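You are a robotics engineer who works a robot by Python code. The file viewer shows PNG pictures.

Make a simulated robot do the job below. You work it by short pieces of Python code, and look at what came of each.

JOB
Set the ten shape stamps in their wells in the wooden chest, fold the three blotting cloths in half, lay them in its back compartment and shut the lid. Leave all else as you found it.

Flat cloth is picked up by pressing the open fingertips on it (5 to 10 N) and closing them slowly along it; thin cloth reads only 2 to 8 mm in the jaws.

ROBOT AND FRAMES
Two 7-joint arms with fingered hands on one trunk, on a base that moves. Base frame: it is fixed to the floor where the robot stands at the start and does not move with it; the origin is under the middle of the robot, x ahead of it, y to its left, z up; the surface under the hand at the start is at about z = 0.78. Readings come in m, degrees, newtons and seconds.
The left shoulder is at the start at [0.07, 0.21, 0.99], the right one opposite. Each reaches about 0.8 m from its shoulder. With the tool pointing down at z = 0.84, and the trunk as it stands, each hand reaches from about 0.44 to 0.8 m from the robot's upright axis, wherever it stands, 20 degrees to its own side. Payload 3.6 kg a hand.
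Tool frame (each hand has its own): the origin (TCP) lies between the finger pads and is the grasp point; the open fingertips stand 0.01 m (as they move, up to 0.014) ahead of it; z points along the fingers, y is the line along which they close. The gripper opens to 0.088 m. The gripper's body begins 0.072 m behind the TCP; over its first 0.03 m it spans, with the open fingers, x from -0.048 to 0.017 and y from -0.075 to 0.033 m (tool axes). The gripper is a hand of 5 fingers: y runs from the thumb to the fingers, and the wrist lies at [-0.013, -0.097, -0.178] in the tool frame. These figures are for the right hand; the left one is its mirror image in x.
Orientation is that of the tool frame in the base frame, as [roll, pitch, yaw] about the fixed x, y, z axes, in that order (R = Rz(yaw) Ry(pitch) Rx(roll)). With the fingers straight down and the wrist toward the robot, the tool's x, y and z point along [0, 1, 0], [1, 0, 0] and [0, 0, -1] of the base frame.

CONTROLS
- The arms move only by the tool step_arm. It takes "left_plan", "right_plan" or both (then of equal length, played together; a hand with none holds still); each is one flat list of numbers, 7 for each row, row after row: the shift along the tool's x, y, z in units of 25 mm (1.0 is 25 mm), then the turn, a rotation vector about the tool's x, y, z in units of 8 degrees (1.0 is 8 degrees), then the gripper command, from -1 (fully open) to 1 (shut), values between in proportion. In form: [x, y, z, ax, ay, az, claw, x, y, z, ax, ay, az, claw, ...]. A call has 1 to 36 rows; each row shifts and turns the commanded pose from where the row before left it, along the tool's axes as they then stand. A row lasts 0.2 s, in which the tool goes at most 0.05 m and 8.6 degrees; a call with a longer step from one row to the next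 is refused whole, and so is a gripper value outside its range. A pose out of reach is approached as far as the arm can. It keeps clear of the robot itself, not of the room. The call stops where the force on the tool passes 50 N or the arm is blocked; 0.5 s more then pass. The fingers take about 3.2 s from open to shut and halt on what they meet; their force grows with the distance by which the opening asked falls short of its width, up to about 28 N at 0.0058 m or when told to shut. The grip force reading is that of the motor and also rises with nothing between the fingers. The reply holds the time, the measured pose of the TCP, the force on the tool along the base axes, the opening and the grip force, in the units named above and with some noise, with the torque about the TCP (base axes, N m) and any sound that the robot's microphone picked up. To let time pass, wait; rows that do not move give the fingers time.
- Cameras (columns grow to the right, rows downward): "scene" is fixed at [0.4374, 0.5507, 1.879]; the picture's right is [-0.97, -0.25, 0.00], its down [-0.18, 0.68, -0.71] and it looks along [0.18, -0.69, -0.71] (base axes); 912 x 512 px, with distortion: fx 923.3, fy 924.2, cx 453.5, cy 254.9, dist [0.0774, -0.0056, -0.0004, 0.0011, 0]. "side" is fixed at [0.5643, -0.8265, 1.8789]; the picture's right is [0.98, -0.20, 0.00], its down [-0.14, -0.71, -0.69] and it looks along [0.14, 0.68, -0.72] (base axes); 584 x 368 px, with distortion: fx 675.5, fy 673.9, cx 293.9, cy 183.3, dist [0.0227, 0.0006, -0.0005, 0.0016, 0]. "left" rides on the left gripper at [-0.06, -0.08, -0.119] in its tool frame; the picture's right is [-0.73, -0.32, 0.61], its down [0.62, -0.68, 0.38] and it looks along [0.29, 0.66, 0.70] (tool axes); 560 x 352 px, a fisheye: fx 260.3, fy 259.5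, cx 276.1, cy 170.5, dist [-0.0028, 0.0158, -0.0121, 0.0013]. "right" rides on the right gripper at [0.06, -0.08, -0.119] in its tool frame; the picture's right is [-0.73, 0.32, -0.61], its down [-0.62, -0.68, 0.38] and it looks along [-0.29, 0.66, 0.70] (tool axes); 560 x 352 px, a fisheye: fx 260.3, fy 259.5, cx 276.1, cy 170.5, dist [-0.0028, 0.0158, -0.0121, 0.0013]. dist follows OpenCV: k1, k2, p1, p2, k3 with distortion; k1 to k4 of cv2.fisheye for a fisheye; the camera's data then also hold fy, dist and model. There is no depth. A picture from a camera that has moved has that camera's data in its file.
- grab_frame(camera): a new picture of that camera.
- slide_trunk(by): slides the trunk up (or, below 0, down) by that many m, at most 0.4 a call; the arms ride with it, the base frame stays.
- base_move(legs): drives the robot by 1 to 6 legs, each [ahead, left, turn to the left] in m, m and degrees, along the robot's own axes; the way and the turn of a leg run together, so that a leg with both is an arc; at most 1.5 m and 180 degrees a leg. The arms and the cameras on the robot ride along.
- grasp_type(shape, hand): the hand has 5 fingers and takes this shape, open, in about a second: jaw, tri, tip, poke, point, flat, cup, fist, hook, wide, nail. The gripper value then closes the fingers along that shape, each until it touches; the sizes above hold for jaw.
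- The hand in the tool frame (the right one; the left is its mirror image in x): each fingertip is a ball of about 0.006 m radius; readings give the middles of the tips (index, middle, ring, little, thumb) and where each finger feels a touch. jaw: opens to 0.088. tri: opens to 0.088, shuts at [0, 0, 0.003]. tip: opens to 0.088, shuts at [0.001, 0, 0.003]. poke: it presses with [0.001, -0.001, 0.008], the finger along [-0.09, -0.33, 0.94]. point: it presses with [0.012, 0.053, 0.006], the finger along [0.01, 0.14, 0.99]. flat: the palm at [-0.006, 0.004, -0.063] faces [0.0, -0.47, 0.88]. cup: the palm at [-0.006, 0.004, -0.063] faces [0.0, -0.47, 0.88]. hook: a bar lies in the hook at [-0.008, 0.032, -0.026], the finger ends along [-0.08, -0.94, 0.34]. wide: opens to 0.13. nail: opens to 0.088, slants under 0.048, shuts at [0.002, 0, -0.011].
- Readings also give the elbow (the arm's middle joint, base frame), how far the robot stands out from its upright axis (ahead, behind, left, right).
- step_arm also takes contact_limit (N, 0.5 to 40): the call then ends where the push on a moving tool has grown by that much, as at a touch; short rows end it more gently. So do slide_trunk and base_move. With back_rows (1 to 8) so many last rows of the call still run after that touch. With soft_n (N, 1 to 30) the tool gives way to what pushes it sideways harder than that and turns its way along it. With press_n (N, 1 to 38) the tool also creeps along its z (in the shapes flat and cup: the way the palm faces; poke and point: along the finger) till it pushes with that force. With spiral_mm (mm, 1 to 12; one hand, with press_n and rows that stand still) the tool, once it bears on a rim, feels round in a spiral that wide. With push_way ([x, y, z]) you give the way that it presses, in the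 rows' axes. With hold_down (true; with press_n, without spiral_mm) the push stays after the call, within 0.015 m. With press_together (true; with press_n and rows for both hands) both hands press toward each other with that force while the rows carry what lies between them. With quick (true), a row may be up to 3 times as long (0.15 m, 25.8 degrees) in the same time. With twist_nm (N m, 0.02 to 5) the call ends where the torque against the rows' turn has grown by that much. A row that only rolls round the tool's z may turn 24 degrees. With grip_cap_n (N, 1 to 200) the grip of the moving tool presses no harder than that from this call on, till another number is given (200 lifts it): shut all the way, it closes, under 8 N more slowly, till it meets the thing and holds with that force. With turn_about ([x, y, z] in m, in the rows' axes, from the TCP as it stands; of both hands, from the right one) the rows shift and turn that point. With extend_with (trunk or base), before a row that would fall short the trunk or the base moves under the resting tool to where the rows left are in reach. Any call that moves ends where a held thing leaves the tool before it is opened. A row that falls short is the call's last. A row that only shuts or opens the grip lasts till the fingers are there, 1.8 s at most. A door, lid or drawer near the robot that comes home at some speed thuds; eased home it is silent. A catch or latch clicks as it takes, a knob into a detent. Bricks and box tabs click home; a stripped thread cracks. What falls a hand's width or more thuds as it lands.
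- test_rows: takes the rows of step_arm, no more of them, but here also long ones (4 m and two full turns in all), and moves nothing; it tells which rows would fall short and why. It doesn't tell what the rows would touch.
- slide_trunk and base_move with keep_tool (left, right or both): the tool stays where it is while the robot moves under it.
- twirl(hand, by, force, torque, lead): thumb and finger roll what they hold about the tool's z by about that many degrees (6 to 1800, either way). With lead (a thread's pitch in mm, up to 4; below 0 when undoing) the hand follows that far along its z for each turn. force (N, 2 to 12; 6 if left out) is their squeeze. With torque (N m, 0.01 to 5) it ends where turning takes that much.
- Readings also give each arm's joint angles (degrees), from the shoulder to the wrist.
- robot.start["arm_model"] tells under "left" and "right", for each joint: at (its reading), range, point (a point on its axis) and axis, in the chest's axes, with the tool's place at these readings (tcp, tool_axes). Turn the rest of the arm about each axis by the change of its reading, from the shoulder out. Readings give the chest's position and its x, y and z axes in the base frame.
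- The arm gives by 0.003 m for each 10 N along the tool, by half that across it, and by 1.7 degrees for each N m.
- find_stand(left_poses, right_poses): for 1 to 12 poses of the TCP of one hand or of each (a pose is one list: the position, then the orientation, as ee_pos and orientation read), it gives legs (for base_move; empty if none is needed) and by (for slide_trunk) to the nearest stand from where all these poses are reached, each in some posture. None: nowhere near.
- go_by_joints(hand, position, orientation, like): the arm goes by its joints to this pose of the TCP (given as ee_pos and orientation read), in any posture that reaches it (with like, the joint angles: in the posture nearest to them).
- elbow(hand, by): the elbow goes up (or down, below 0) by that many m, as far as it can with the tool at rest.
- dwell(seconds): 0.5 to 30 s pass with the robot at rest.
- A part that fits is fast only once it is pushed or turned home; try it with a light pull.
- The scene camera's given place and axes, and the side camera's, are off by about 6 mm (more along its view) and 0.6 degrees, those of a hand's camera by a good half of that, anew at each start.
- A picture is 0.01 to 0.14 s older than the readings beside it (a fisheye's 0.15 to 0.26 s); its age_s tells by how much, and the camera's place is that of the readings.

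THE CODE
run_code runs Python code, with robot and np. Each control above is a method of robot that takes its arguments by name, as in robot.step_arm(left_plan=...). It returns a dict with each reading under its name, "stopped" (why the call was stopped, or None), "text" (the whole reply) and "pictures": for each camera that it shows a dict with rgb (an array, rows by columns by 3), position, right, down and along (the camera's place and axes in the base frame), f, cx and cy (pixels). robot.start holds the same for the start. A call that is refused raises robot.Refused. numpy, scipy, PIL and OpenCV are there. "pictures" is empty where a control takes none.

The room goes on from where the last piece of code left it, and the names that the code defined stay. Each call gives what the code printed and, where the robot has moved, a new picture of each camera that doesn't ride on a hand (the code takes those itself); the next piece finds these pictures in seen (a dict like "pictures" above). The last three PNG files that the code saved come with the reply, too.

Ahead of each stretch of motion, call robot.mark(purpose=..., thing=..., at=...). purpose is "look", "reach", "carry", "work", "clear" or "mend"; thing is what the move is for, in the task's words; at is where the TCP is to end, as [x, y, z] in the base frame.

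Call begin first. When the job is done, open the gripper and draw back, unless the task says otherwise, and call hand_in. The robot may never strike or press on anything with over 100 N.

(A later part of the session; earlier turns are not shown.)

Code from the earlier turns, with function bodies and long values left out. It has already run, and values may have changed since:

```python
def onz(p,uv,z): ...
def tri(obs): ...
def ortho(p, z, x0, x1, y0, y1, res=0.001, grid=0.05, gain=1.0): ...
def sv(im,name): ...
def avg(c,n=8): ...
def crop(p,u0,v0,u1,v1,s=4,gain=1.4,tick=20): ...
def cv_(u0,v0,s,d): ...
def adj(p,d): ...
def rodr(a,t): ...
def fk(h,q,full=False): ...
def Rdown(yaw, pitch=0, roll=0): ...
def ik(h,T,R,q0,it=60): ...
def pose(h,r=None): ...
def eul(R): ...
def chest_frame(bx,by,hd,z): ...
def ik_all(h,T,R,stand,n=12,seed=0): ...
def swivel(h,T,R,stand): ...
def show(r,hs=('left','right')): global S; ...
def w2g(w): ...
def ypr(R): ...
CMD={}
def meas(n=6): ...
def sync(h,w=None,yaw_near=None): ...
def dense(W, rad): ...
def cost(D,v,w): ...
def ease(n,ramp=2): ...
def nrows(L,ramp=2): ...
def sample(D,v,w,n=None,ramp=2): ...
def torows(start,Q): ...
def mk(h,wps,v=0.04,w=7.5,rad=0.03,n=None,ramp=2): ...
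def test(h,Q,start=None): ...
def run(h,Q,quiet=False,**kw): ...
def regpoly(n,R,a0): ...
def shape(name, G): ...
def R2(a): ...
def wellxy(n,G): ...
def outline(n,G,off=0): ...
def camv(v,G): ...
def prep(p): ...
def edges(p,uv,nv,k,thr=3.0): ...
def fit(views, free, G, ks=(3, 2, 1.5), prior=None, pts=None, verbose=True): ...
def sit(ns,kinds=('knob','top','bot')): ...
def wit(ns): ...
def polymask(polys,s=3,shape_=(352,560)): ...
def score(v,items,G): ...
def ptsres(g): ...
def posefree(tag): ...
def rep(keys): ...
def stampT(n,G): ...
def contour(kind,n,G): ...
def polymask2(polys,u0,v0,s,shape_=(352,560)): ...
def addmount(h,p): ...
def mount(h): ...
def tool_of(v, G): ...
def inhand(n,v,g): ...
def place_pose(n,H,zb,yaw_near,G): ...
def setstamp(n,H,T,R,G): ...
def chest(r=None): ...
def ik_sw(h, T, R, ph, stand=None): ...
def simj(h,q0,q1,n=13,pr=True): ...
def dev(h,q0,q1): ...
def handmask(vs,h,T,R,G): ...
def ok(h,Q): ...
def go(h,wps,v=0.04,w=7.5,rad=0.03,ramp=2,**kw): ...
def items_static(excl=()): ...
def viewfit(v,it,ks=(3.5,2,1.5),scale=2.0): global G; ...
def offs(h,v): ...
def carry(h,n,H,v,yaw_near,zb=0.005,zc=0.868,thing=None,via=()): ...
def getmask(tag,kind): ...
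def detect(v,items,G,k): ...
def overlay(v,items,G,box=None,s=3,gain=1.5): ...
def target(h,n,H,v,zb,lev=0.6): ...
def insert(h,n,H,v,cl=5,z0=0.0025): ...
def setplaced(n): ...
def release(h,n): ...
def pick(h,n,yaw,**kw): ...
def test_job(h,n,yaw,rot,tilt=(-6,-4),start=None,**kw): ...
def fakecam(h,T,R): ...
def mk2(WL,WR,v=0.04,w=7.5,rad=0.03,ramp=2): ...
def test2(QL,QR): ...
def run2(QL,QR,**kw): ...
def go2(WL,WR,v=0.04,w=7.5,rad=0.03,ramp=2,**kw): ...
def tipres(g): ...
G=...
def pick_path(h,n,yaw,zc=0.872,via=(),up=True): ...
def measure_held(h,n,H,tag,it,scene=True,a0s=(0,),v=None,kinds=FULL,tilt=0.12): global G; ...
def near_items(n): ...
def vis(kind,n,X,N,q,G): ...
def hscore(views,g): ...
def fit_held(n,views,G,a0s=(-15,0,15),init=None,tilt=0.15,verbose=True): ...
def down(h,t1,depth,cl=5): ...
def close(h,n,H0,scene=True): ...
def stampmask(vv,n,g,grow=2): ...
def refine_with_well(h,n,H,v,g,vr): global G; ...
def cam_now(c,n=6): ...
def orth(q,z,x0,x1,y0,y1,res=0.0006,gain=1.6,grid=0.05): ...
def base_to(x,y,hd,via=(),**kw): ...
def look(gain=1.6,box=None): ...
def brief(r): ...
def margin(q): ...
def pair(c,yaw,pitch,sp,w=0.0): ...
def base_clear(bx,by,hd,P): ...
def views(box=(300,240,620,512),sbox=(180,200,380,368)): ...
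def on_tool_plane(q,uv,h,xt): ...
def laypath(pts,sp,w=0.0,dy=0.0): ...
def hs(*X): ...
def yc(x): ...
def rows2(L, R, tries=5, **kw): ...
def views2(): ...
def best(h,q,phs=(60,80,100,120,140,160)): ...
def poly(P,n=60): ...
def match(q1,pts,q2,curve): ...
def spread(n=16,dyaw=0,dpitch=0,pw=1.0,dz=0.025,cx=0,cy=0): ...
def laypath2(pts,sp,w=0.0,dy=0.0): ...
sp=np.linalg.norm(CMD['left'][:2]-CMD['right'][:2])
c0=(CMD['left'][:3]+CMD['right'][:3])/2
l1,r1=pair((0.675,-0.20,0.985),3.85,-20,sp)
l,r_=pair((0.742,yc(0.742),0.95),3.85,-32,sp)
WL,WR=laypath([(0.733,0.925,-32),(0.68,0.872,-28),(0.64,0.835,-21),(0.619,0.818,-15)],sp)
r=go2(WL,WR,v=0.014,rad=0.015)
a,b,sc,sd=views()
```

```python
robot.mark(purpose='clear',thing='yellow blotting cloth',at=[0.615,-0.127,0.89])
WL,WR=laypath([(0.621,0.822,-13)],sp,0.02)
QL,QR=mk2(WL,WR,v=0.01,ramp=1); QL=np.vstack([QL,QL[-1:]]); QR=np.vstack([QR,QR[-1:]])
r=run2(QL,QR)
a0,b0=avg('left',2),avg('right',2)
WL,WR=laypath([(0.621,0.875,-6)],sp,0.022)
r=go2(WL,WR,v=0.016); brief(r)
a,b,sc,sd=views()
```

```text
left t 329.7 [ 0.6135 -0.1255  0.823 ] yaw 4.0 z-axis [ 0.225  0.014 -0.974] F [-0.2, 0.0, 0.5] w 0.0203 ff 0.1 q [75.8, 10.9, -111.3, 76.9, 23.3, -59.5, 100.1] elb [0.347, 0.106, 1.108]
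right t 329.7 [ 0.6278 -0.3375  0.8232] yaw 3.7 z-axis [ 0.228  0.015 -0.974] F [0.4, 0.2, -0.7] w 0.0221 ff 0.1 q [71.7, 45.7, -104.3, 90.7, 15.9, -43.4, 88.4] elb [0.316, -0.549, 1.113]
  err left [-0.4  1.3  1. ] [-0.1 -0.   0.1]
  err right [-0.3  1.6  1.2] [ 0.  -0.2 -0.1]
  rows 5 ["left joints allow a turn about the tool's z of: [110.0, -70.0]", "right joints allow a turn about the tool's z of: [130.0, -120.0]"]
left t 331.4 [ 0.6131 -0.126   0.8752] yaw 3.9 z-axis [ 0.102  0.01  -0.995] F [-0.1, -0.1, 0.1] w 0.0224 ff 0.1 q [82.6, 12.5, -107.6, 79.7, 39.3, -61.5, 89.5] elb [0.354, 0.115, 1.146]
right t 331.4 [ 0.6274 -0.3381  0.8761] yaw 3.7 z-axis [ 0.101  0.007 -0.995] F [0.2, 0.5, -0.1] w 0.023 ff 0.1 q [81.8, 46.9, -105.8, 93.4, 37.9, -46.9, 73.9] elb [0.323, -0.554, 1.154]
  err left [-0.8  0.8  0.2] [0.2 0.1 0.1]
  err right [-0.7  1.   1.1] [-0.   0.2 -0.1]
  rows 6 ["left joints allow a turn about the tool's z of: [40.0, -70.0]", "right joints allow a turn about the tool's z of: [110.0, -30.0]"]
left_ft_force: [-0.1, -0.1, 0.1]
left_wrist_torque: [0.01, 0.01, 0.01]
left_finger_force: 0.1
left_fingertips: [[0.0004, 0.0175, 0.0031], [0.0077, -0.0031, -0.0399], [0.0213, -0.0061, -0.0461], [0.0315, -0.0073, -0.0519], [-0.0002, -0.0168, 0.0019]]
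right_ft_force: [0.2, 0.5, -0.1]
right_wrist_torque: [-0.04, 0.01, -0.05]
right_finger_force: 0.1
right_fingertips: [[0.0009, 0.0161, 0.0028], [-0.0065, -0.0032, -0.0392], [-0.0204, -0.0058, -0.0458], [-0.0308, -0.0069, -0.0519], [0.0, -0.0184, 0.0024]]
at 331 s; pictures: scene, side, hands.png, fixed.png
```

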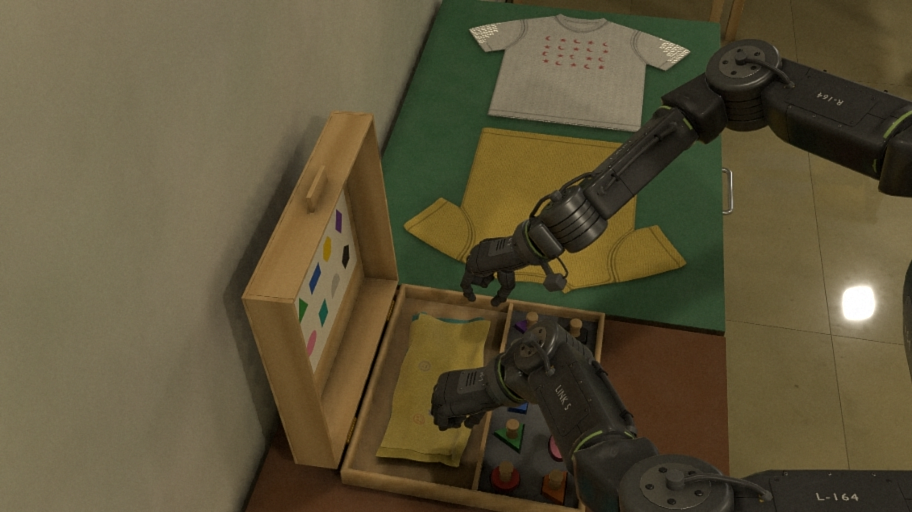

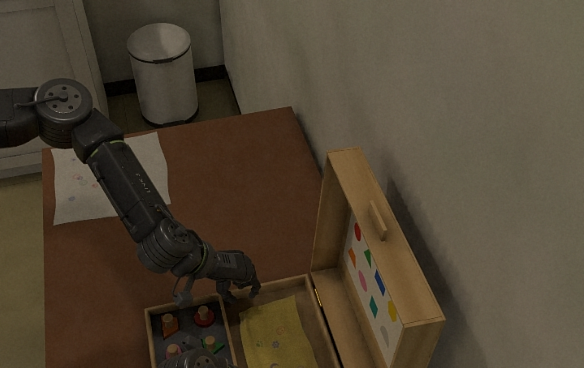

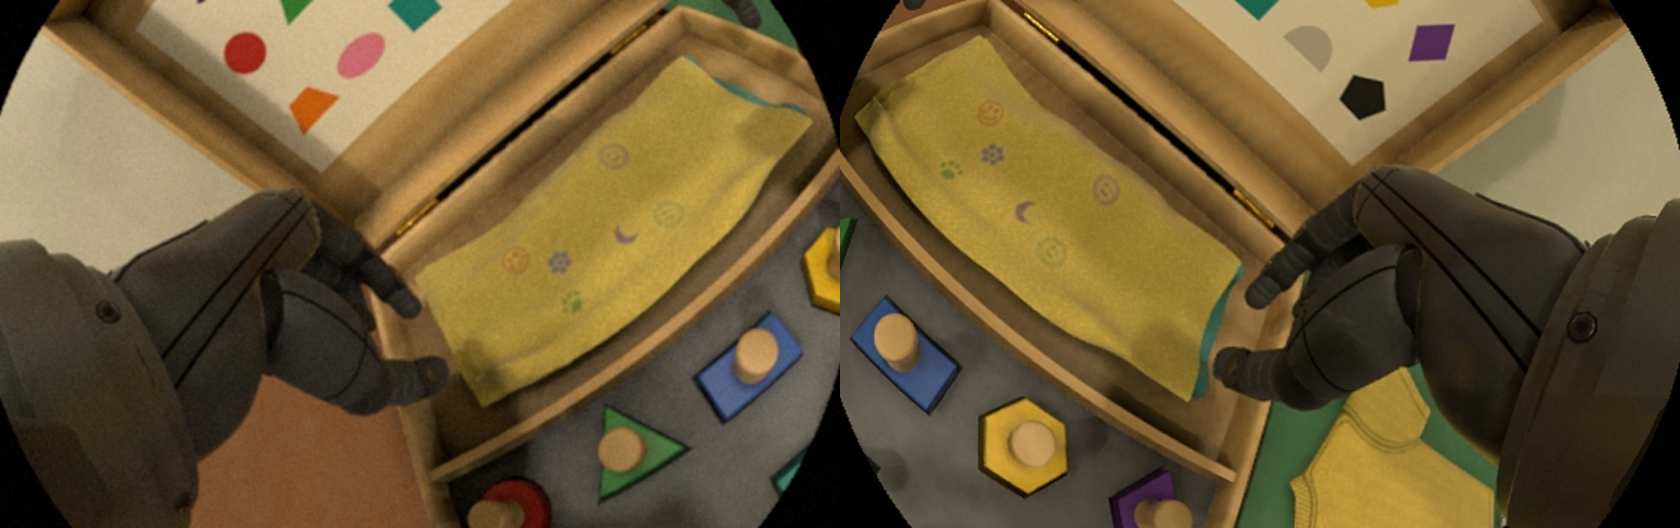

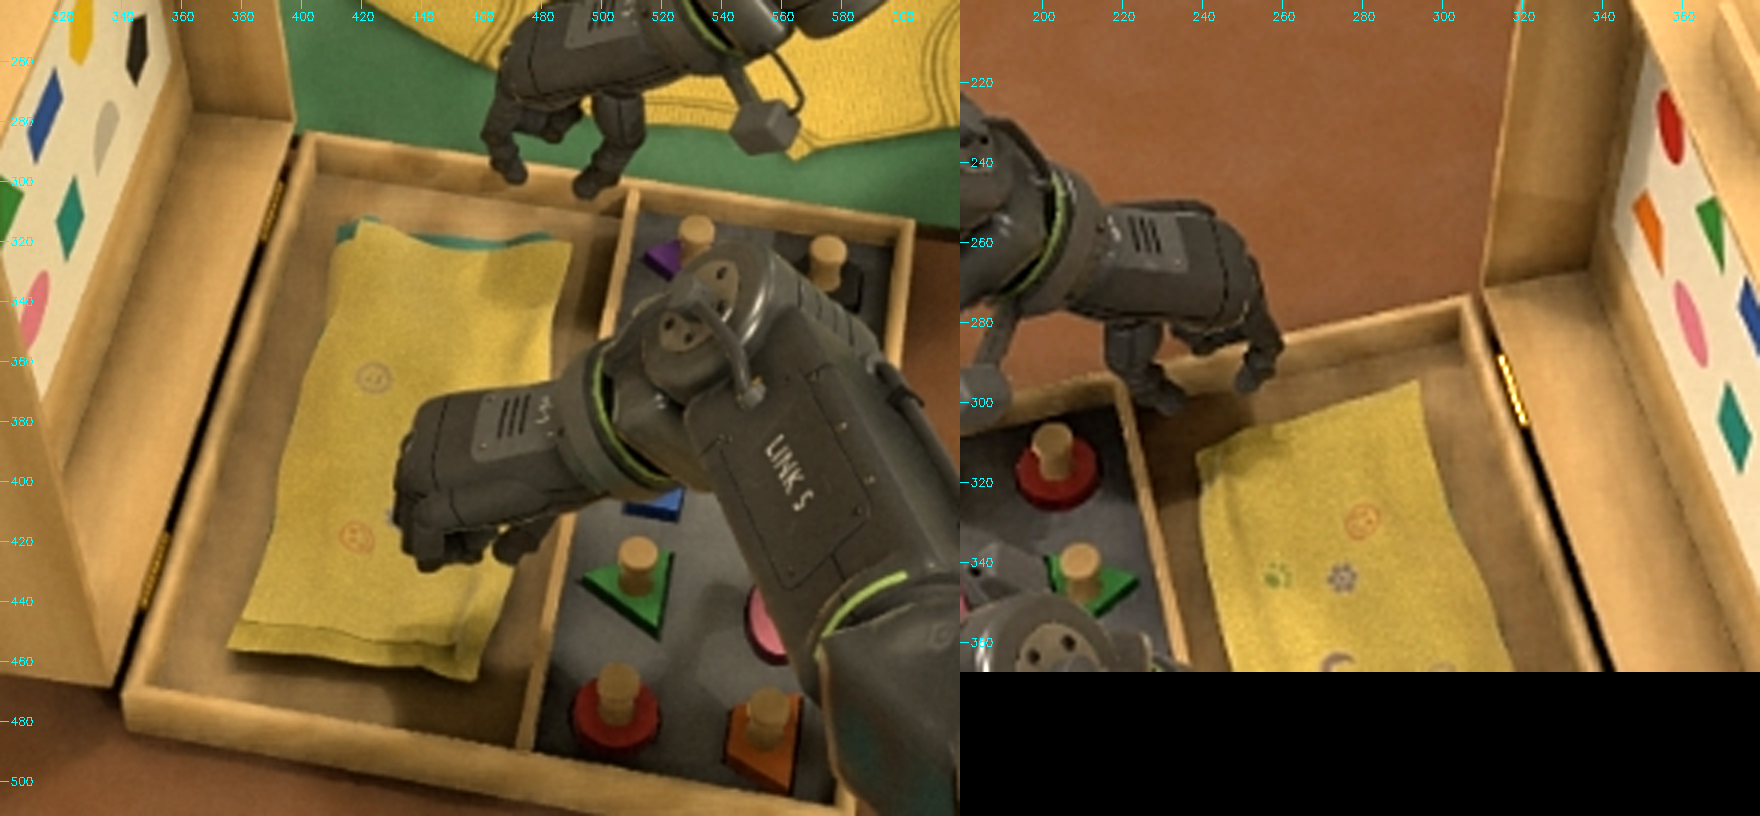

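```python
robot.mark(purpose='reach',thing='white blotting cloth',at=[0.359,0.43,0.80])
r=base_to(-0.204,0.292,3.5)
a,b,sc,sd=views()
qL=camv(('left',a,'x'),G); qR=camv(('right',b,'x'),G); qS=camv(('side',sd,'x'),G)
ims=[np.array(orth(q,0.786,0.20,0.54,0.16,0.50,0.0006,1.3,0.02)) for q in (qL,qR,qS)]
sv(np.hstack(ims),'orth.png')
```

```text
legs [[-0.176, 0.464, -0.256]]
left t 334.8 [0.4079 0.3161 0.8758] yaw 3.6 z-axis [ 0.102  0.008 -0.995] F [0.1, 0.3, 0.0] w 0.0224 ff 0.1 q [82.6, 12.5, -107.6, 79.7, 39.3, -61.5, 89.4] elb [0.15, 0.558, 1.147]
right t 334.8 [0.4207 0.1038 0.8766] yaw 3.4 z-axis [ 0.103  0.006 -0.995] F [0.7, 0.5, 0.2] w 0.023 ff 0.0 q [81.8, 47.0, -105.7, 93.5, 37.9, -46.9, 73.9] elb [0.115, -0.111, 1.154]
[-0.2098, 0.2854, 3.4] [-0.2018, 0.2861, 1.1946]
at 335 s; pictures: scene, side, hands.png, fixed.png, orth.png
```

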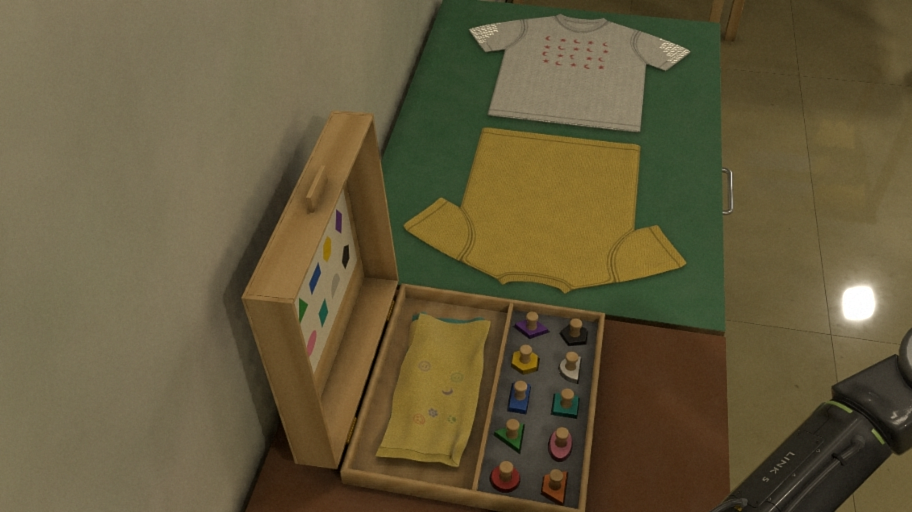

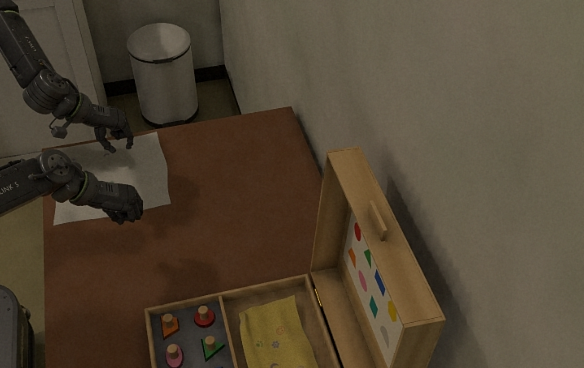

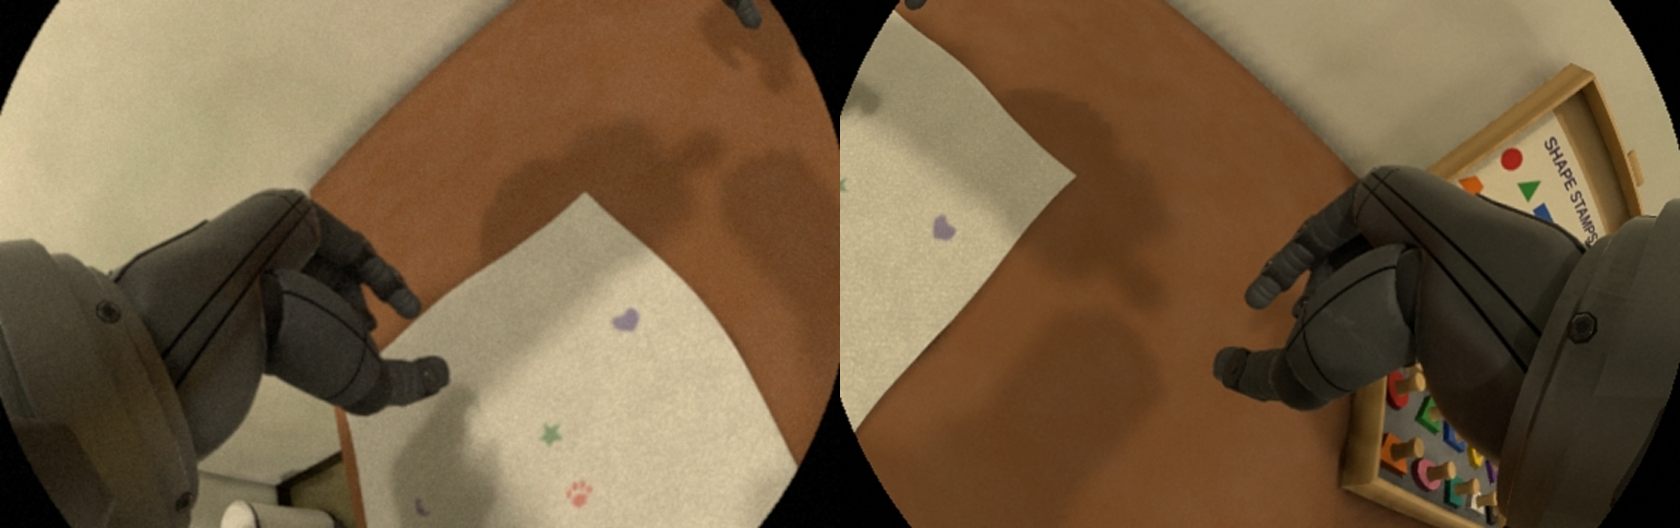

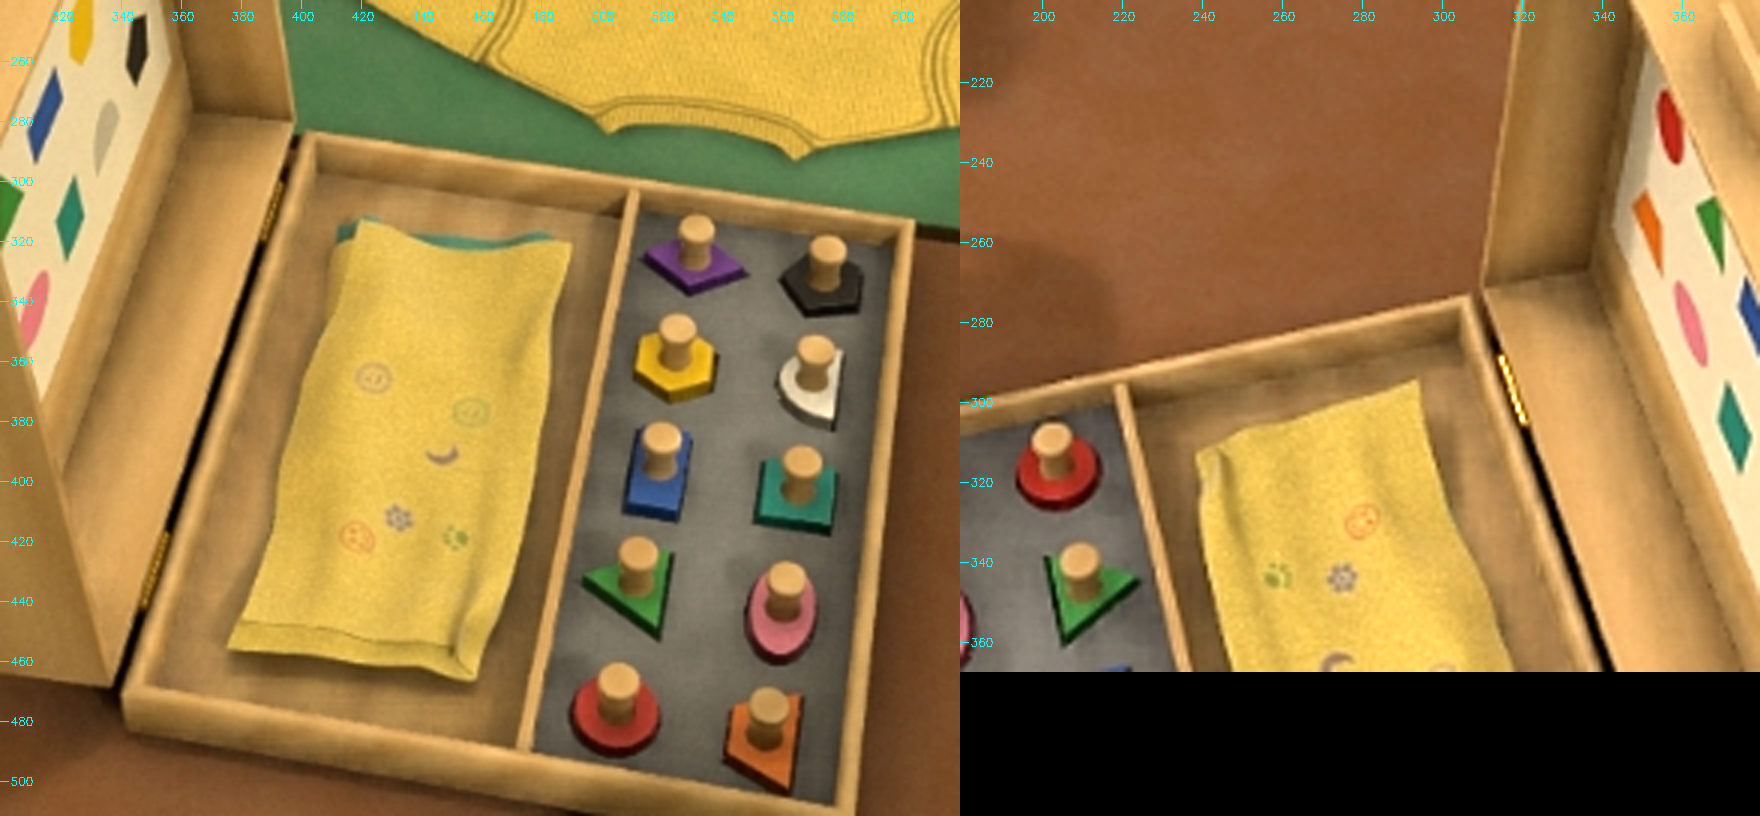

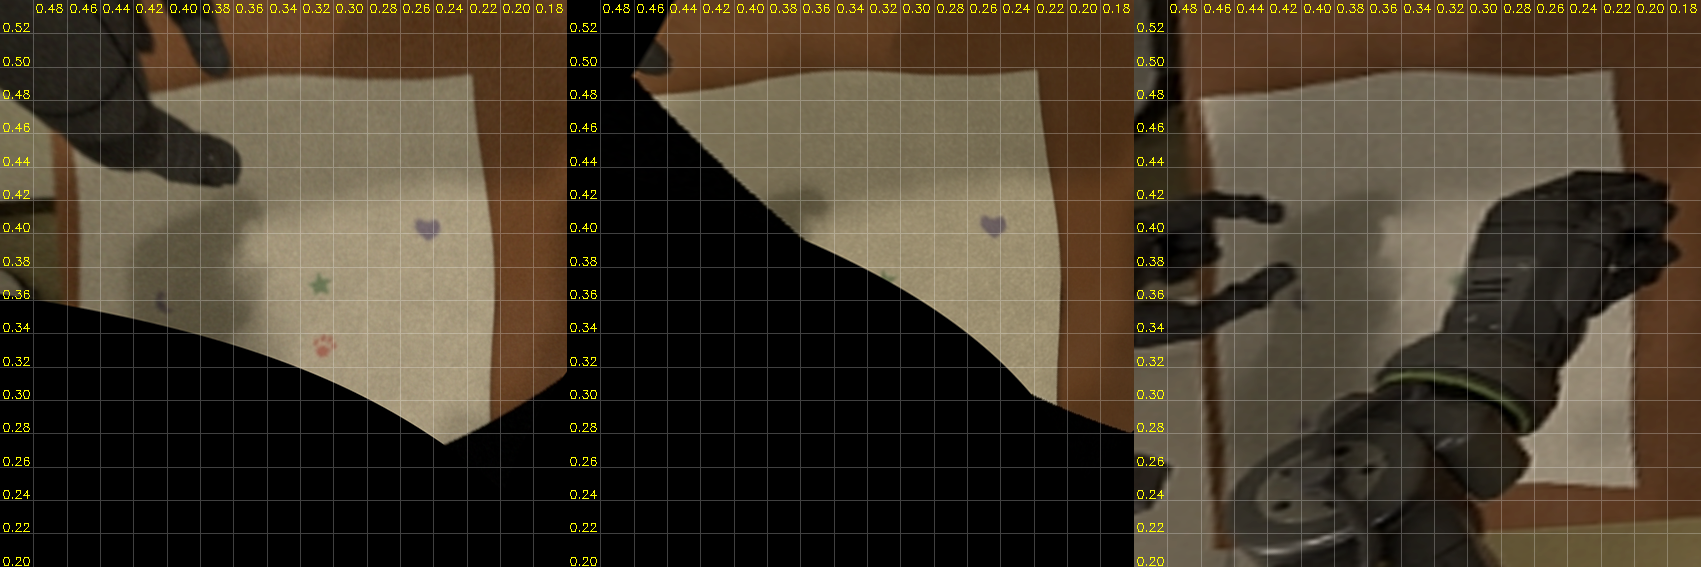

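```python
r=go2([np.r_[0.3595,0.431,0.835,3.5,0,0,0.05],np.r_[0.3595,0.431,0.800,3.5,0,0,0.05]],[np.r_[0.372,0.2235,0.835,3.5,0.6,0,0.05],np.r_[0.372,0.2235,0.800,3.5,0.6,0,0.05]],v=0.026,rad=0.025)
robot.mark(purpose='work',thing='white blotting cloth',at=[0.3595,0.431,0.791])
g=w2g(0.05)
dn=[[0,0,0.16,0,0,0,g]]+[[0,0,0,0,0,0,g]]*6
r=rows2(dn,dn,press_n=8.5); brief(r)
a,b=look()
```

```text
left t 337.8 [0.3602 0.43   0.7997] yaw 3.6 z-axis [ 0.  0. -1.] F [-0.2, -0.4, 0.2] w 0.0486 ff 0.1 q [77.1, 30.0, -111.9, 89.7, 34.3, -53.3, 89.1] elb [0.113, 0.646, 1.121]
right t 337.8 [0.3728 0.223  0.7993] yaw 3.3 z-axis [-0.01  -0.004 -1.   ] F [0.8, 0.9, 1.0] w 0.0483 ff 0.1 q [72.8, 29.3, -105.4, 88.5, 34.0, -56.5, 84.6] elb [0.15, -0.029, 1.103]
  err left [ 0.7 -1.  -0.3] [ 0.  -0.   0.1]
  err right [ 0.8 -0.5 -0.7] [-0.2 -0.  -0.2]
  rows 9 ["left joints allow a turn about the tool's z of: [40.0, -90.0]", "right joints allow a turn about the tool's z of: [90.0, -40.0]"]
left t 339.9 [0.3602 0.4305 0.7904] yaw 3.7 z-axis [-0. -0. -1.] F [0.5, 1.5, 10.3] w 0.0537 ff 3.0 q [75.6, 29.2, -111.7, 87.5, 33.7, -52.2, 88.9] elb [0.113, 0.643, 1.114]
right t 339.9 [0.3723 0.2227 0.7911] yaw 3.3 z-axis [ 0.    -0.002 -1.   ] F [0.1, -0.3, 11.2] w 0.0524 ff 1.3 q [71.4, 28.8, -105.3, 86.9, 32.4, -55.5, 85.1] elb [0.149, -0.026, 1.097]
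left_ft_force: [0.5, 1.5, 10.3]
left_mean force: [0.4, 0.91, 7.12]
left_wrist_torque: [-0.04, 0.12, -0.01]
left_finger_force: 3.0
left_fingertips: [[0.0001, 0.0313, 0.0041], [0.0082, -0.0023, -0.0397], [0.0213, -0.0061, -0.0461], [0.0315, -0.0073, -0.0519], [0.0003, -0.0302, 0.0028]]
right_ft_force: [0.1, -0.3, 11.2]
right_mean force: [0.08, 0.2, 5.85]
right_wrist_torque: [-0.1, -0.02, -0.07]
right_finger_force: 1.3
right_fingertips: [[0.0, 0.0291, 0.005], [-0.0065, -0.0032, -0.0392], [-0.0204, -0.0058, -0.0458], [-0.0308, -0.0069, -0.0519], [-0.0008, -0.0315, 0.0035]]
at 340 s; pictures: scene, side, hands.png
```

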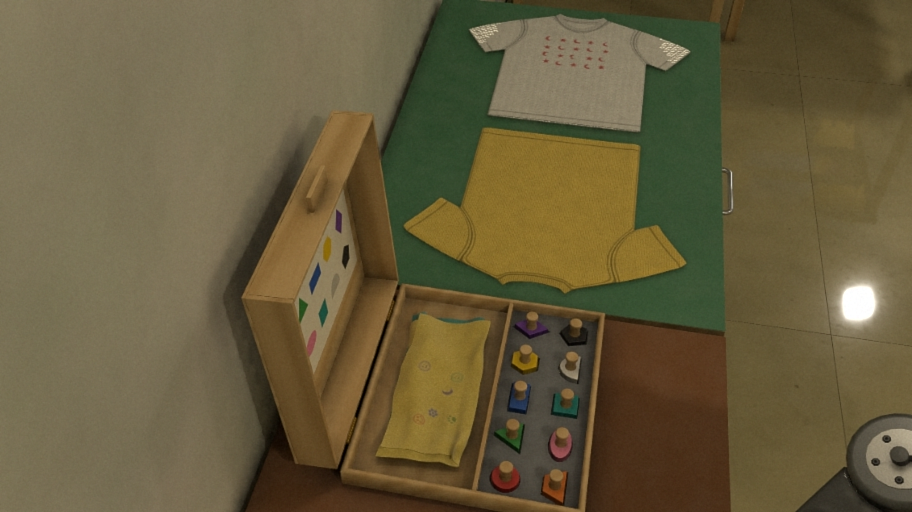

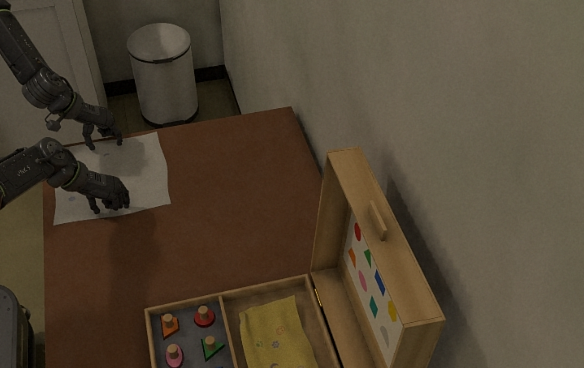

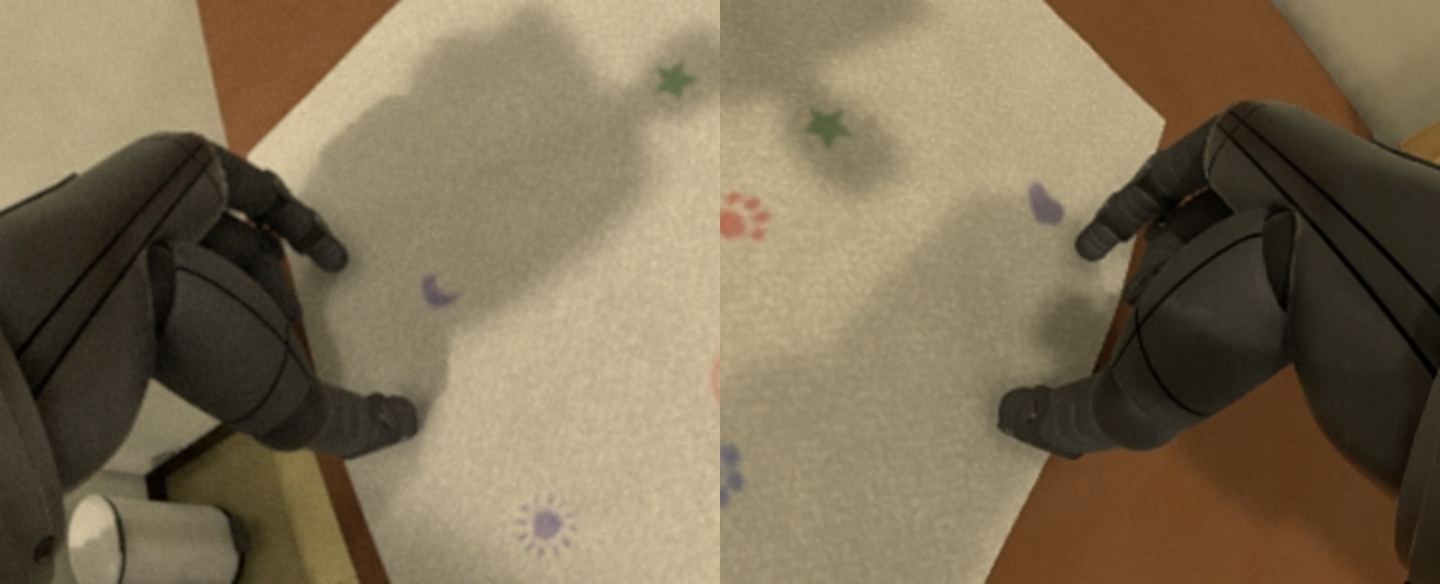

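```python
L=[[0,0,0,0,0,0,1]]*3
r=rows2(L,L,press_n=9); brief(r)
a,b=look()
sd=avg('side',8); sv(crop(sd,40,110,200,240,6,2.0,20),'side.png')
```

```text
left t 341.3 [0.361  0.4301 0.7889] yaw 3.6 z-axis [ 0.003  0.    -1.   ] F [1.0, -0.6, 4.7] w 0.017 ff 9.2 q [75.5, 29.3, -111.6, 87.8, 33.1, -52.4, 89.3] elb [0.113, 0.643, 1.113]
right t 341.3 [0.374  0.2231 0.7891] yaw 3.2 z-axis [-0.003 -0.002 -1.   ] F [4.7, 1.0, 7.2] w 0.0197 ff 9.4 q [71.3, 28.7, -105.2, 86.7, 32.4, -55.4, 85.0] elb [0.149, -0.026, 1.096]
left_ft_force: [1.0, -0.6, 4.7]
left_mean force: [-1.28, -0.06, 6.89]
left_wrist_torque: [-0.01, 0.0, 0.02]
left_finger_force: 9.2
left_fingertips: [[-0.0009, 0.0079, 0.001], [0.0071, -0.002, -0.0489], [0.0211, -0.0048, -0.0546], [0.0317, -0.0052, -0.0587], [-0.0011, -0.0085, -0.0002]]
right_ft_force: [4.7, 1.0, 7.2]
right_mean force: [3.77, 0.64, 6.53]
right_wrist_torque: [-0.09, 0.04, -0.04]
right_finger_force: 9.4
right_fingertips: [[0.0012, 0.0098, 0.0006], [-0.0076, -0.0019, -0.0488], [-0.0213, -0.0046, -0.0543], [-0.0309, -0.005, -0.0582], [0.001, -0.0074, 0.0001]]
at 341 s; pictures: scene, side, hands.png, side.png
```

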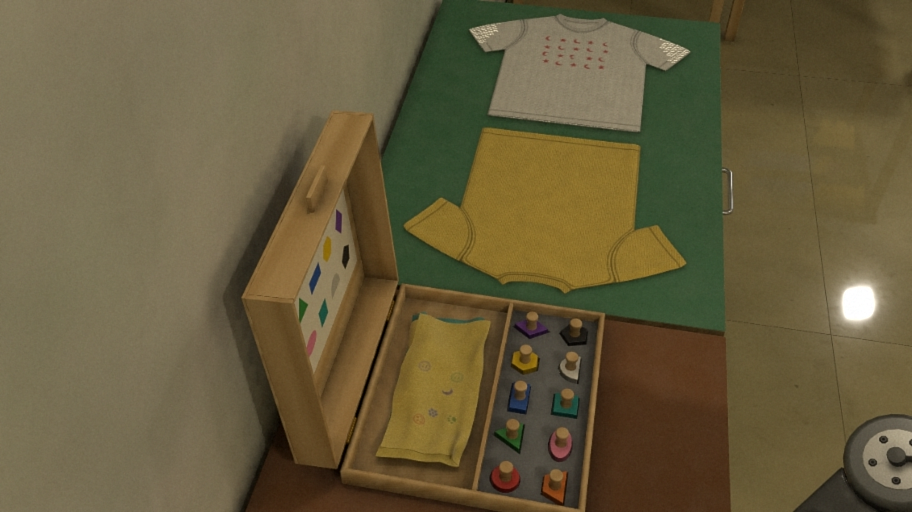

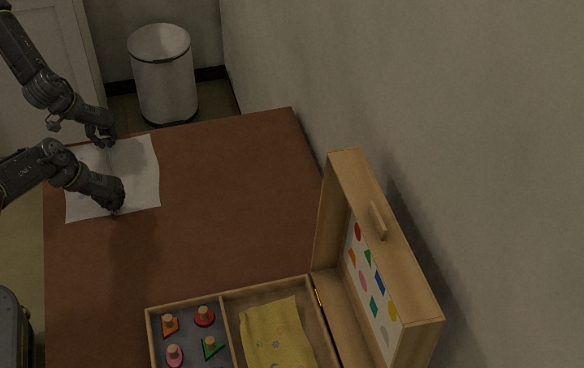

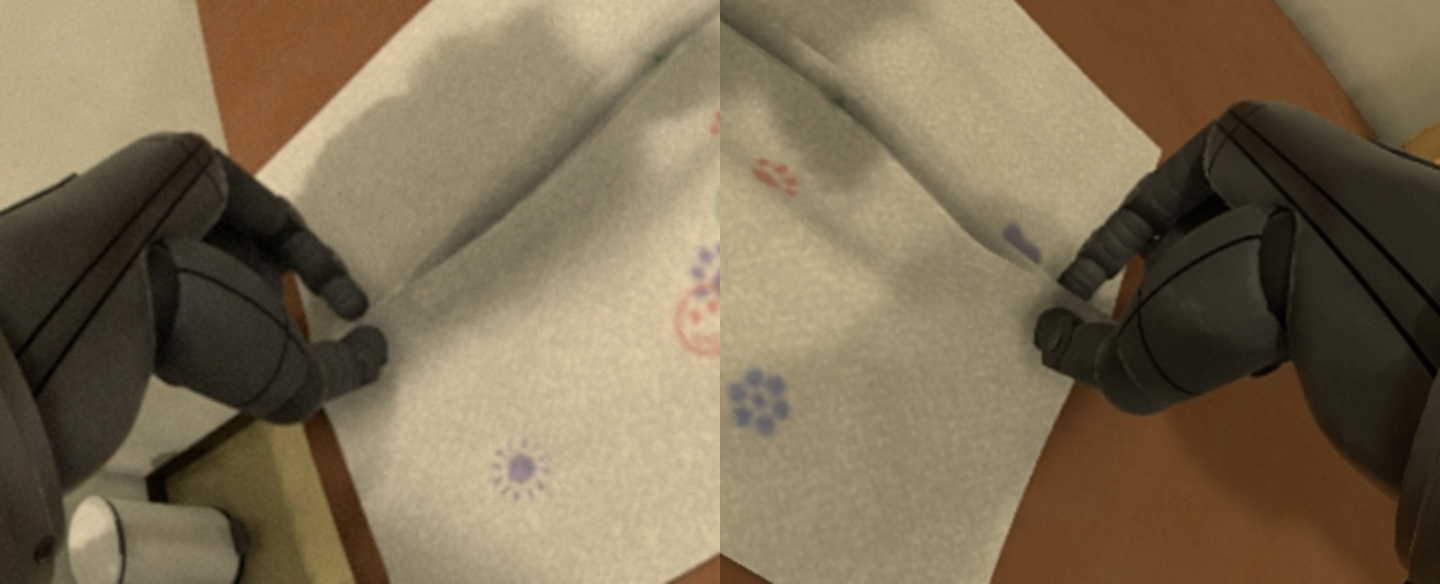

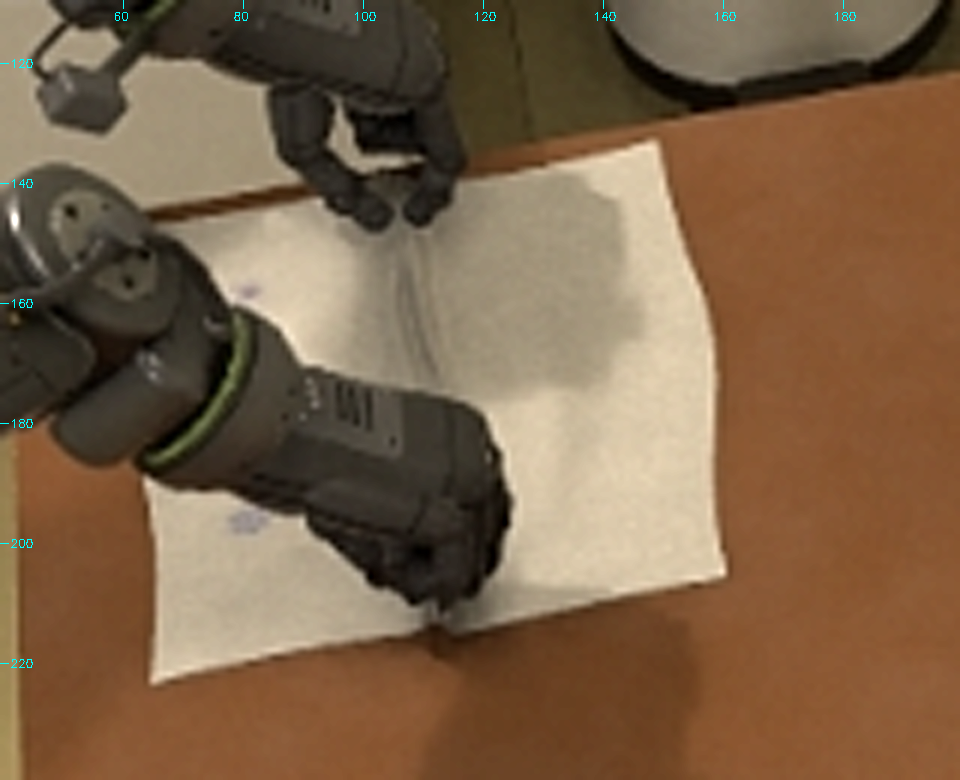

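```python
for h in('left','right'): sync(h,0.0); CMD[h][2]-=0.002
up=np.array([0,0,0.045,0,0,0,0])
r=go2([CMD['left']+up],[CMD['right']+up],v=0.009,ramp=3); brief(r)
a,b=look()
```

```text
left t 343.7 [0.3601 0.4309 0.8313] yaw 3.6 z-axis [-0. -0. -1.] F [0.0, -0.3, 0.2] w 0.0108 ff 9.1 q [79.7, 32.2, -109.6, 93.8, 37.2, -56.4, 86.5] elb [0.111, 0.657, 1.135]
right t 343.7 [0.3725 0.2227 0.8304] yaw 3.3 z-axis [-0.01  -0.004 -1.   ] F [0.6, 0.2, 0.1] w 0.01 ff 8.6 q [75.1, 31.2, -103.1, 92.6, 36.6, -59.8, 82.5] elb [0.15, -0.038, 1.116]
  err left [-0.9  0.8 -0.6] [-0.   0.2 -0. ]
  err right [-1.5 -0.4 -1.7] [-0.1  0.4  0.1]
  rows 9 ["left joints allow a turn about the tool's z of: [40.0, -90.0]", "right joints allow a turn about the tool's z of: [90.0, -40.0]"]
left_ft_force: [0.0, -0.3, 0.2]
left_wrist_torque: [0.01, 0.02, 0.03]
left_finger_force: 9.1
left_fingertips: [[-0.0012, 0.0054, 0.0019], [0.0071, -0.002, -0.0489], [0.0217, -0.0042, -0.0545], [0.0312, -0.0041, -0.0594], [-0.0017, -0.0068, 0.001]]
right_ft_force: [0.6, 0.2, 0.1]
right_wrist_torque: [-0.02, 0.06, -0.01]
right_finger_force: 8.6
right_fingertips: [[0.0007, 0.0069, 0.0022], [-0.0076, -0.0019, -0.0488], [-0.0215, -0.0038, -0.0544], [-0.0317, -0.0052, -0.0592], [0.0004, -0.0057, 0.0011]]
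at 344 s; pictures: scene, side, hands.png
```

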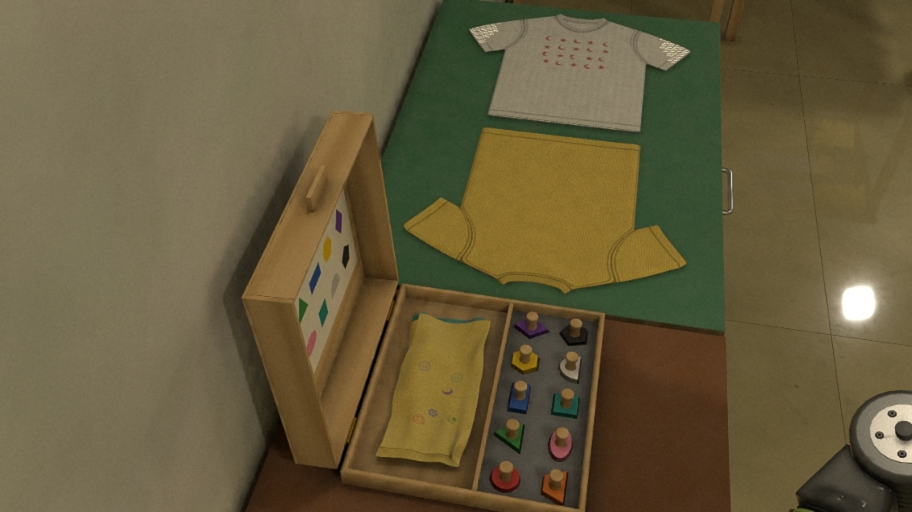

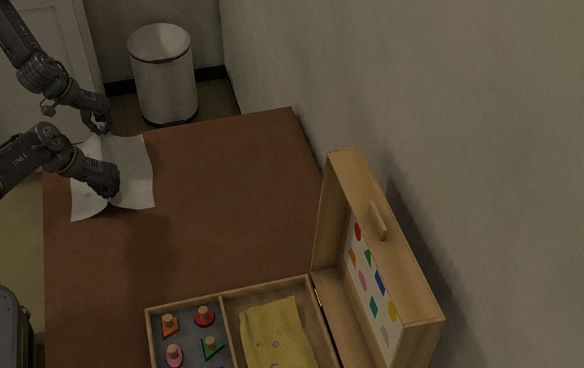

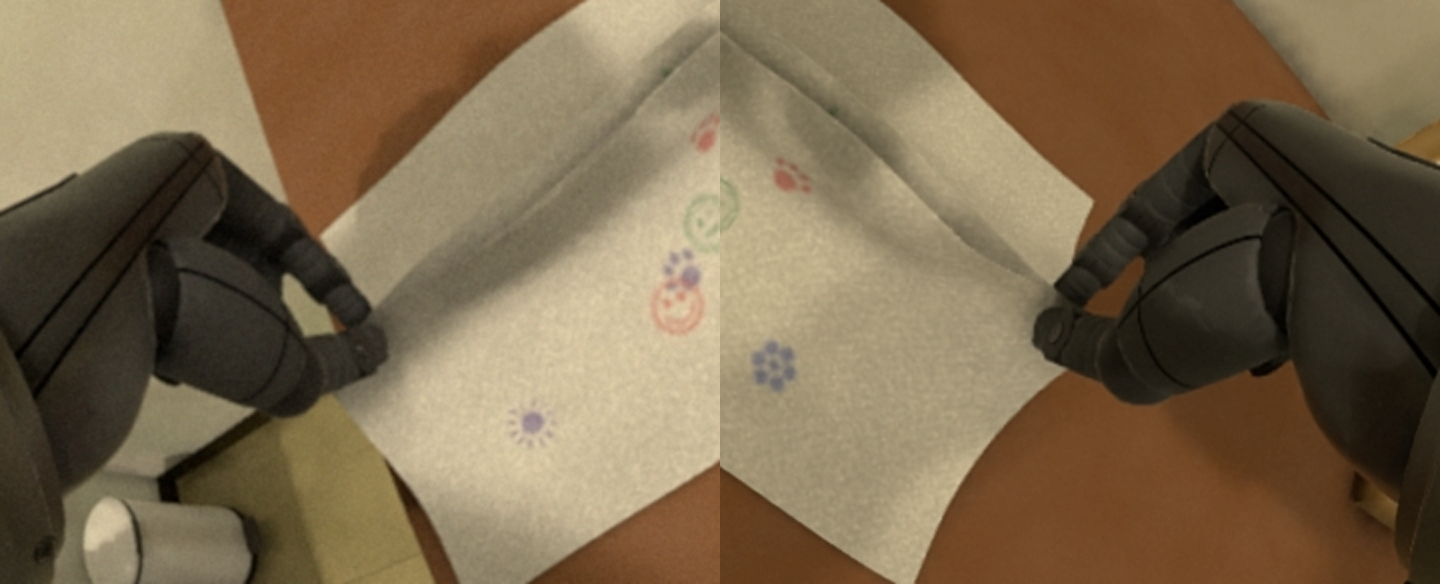

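```python
for h in('left','right'): sync(h,0.0)
sp=np.linalg.norm(CMD['left'][:2]-CMD['right'][:2]); print(sp)
c0=(CMD['left'][:3]+CMD['right'][:3])/2
l1,r1=pair((c0[0]+0.003,c0[1],0.90),3.4,-2,sp)
l,r_=pair((0.402,0.31,0.985),3.4,-8,sp)
r=go2([l1,l],[r1,r_],v=0.02,rad=0.04); brief(r)
a=avg('left',4); b=avg('right',4); sv(np.hstack([crop(a,0,0,560,352,1.5,1.6,0),crop(b,0,0,560,352,1.5,1.6,0)]),'hands.png')
sd=avg('side',10); sv(crop(sd,40,60,180,220,5,2.0,20),'side.png')
```

```text
0.208568933448872
left t 346.5 [0.3963 0.4135 0.985 ] yaw 3.4 z-axis [ 0.139  0.007 -0.99 ] F [-0.3, 0.3, -0.2] w 0.0108 ff 9.0 q [94.5, 32.8, -104.1, 99.8, 45.8, -64.6, 81.9] elb [0.115, 0.659, 1.21]
right t 346.5 [0.4089 0.2055 0.9853] yaw 3.7 z-axis [ 0.135  0.012 -0.991] F [0.3, 0.6, -0.3] w 0.01 ff 9.1 q [89.9, 37.9, -98.0, 101.2, 44.5, -65.4, 76.2] elb [0.146, -0.069, 1.191]
  err left [ 0.5 -0.6  0. ] [-0.1 -0.   0. ]
  err right [ 0.7 -0.4  0.3] [0.2 0.2 0.3]
  rows 11 ["left joints allow a turn about the tool's z of: [120.0, -90.0]", "right joints allow a turn about the tool's z of: [90.0, -120.0]"]
left_ft_force: [-0.3, 0.3, -0.2]
left_wrist_torque: [-0.03, -0.03, -0.02]
left_finger_force: 9.0
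left_fingertips: [[-0.0012, 0.0054, 0.0019], [0.0071, -0.002, -0.0489], [0.0217, -0.0042, -0.0545], [0.0312, -0.0041, -0.0594], [-0.0017, -0.0068, 0.001]]
right_ft_force: [0.3, 0.6, -0.3]
right_wrist_torque: [-0.02, -0.01, -0.05]
right_finger_force: 9.1
right_fingertips: [[0.0007, 0.0069, 0.0022], [-0.0076, -0.0019, -0.0488], [-0.0215, -0.0038, -0.0544], [-0.0317, -0.0052, -0.0592], [0.0004, -0.0057, 0.0011]]
at 348 s; pictures: scene, side, hands.png, side.png
```

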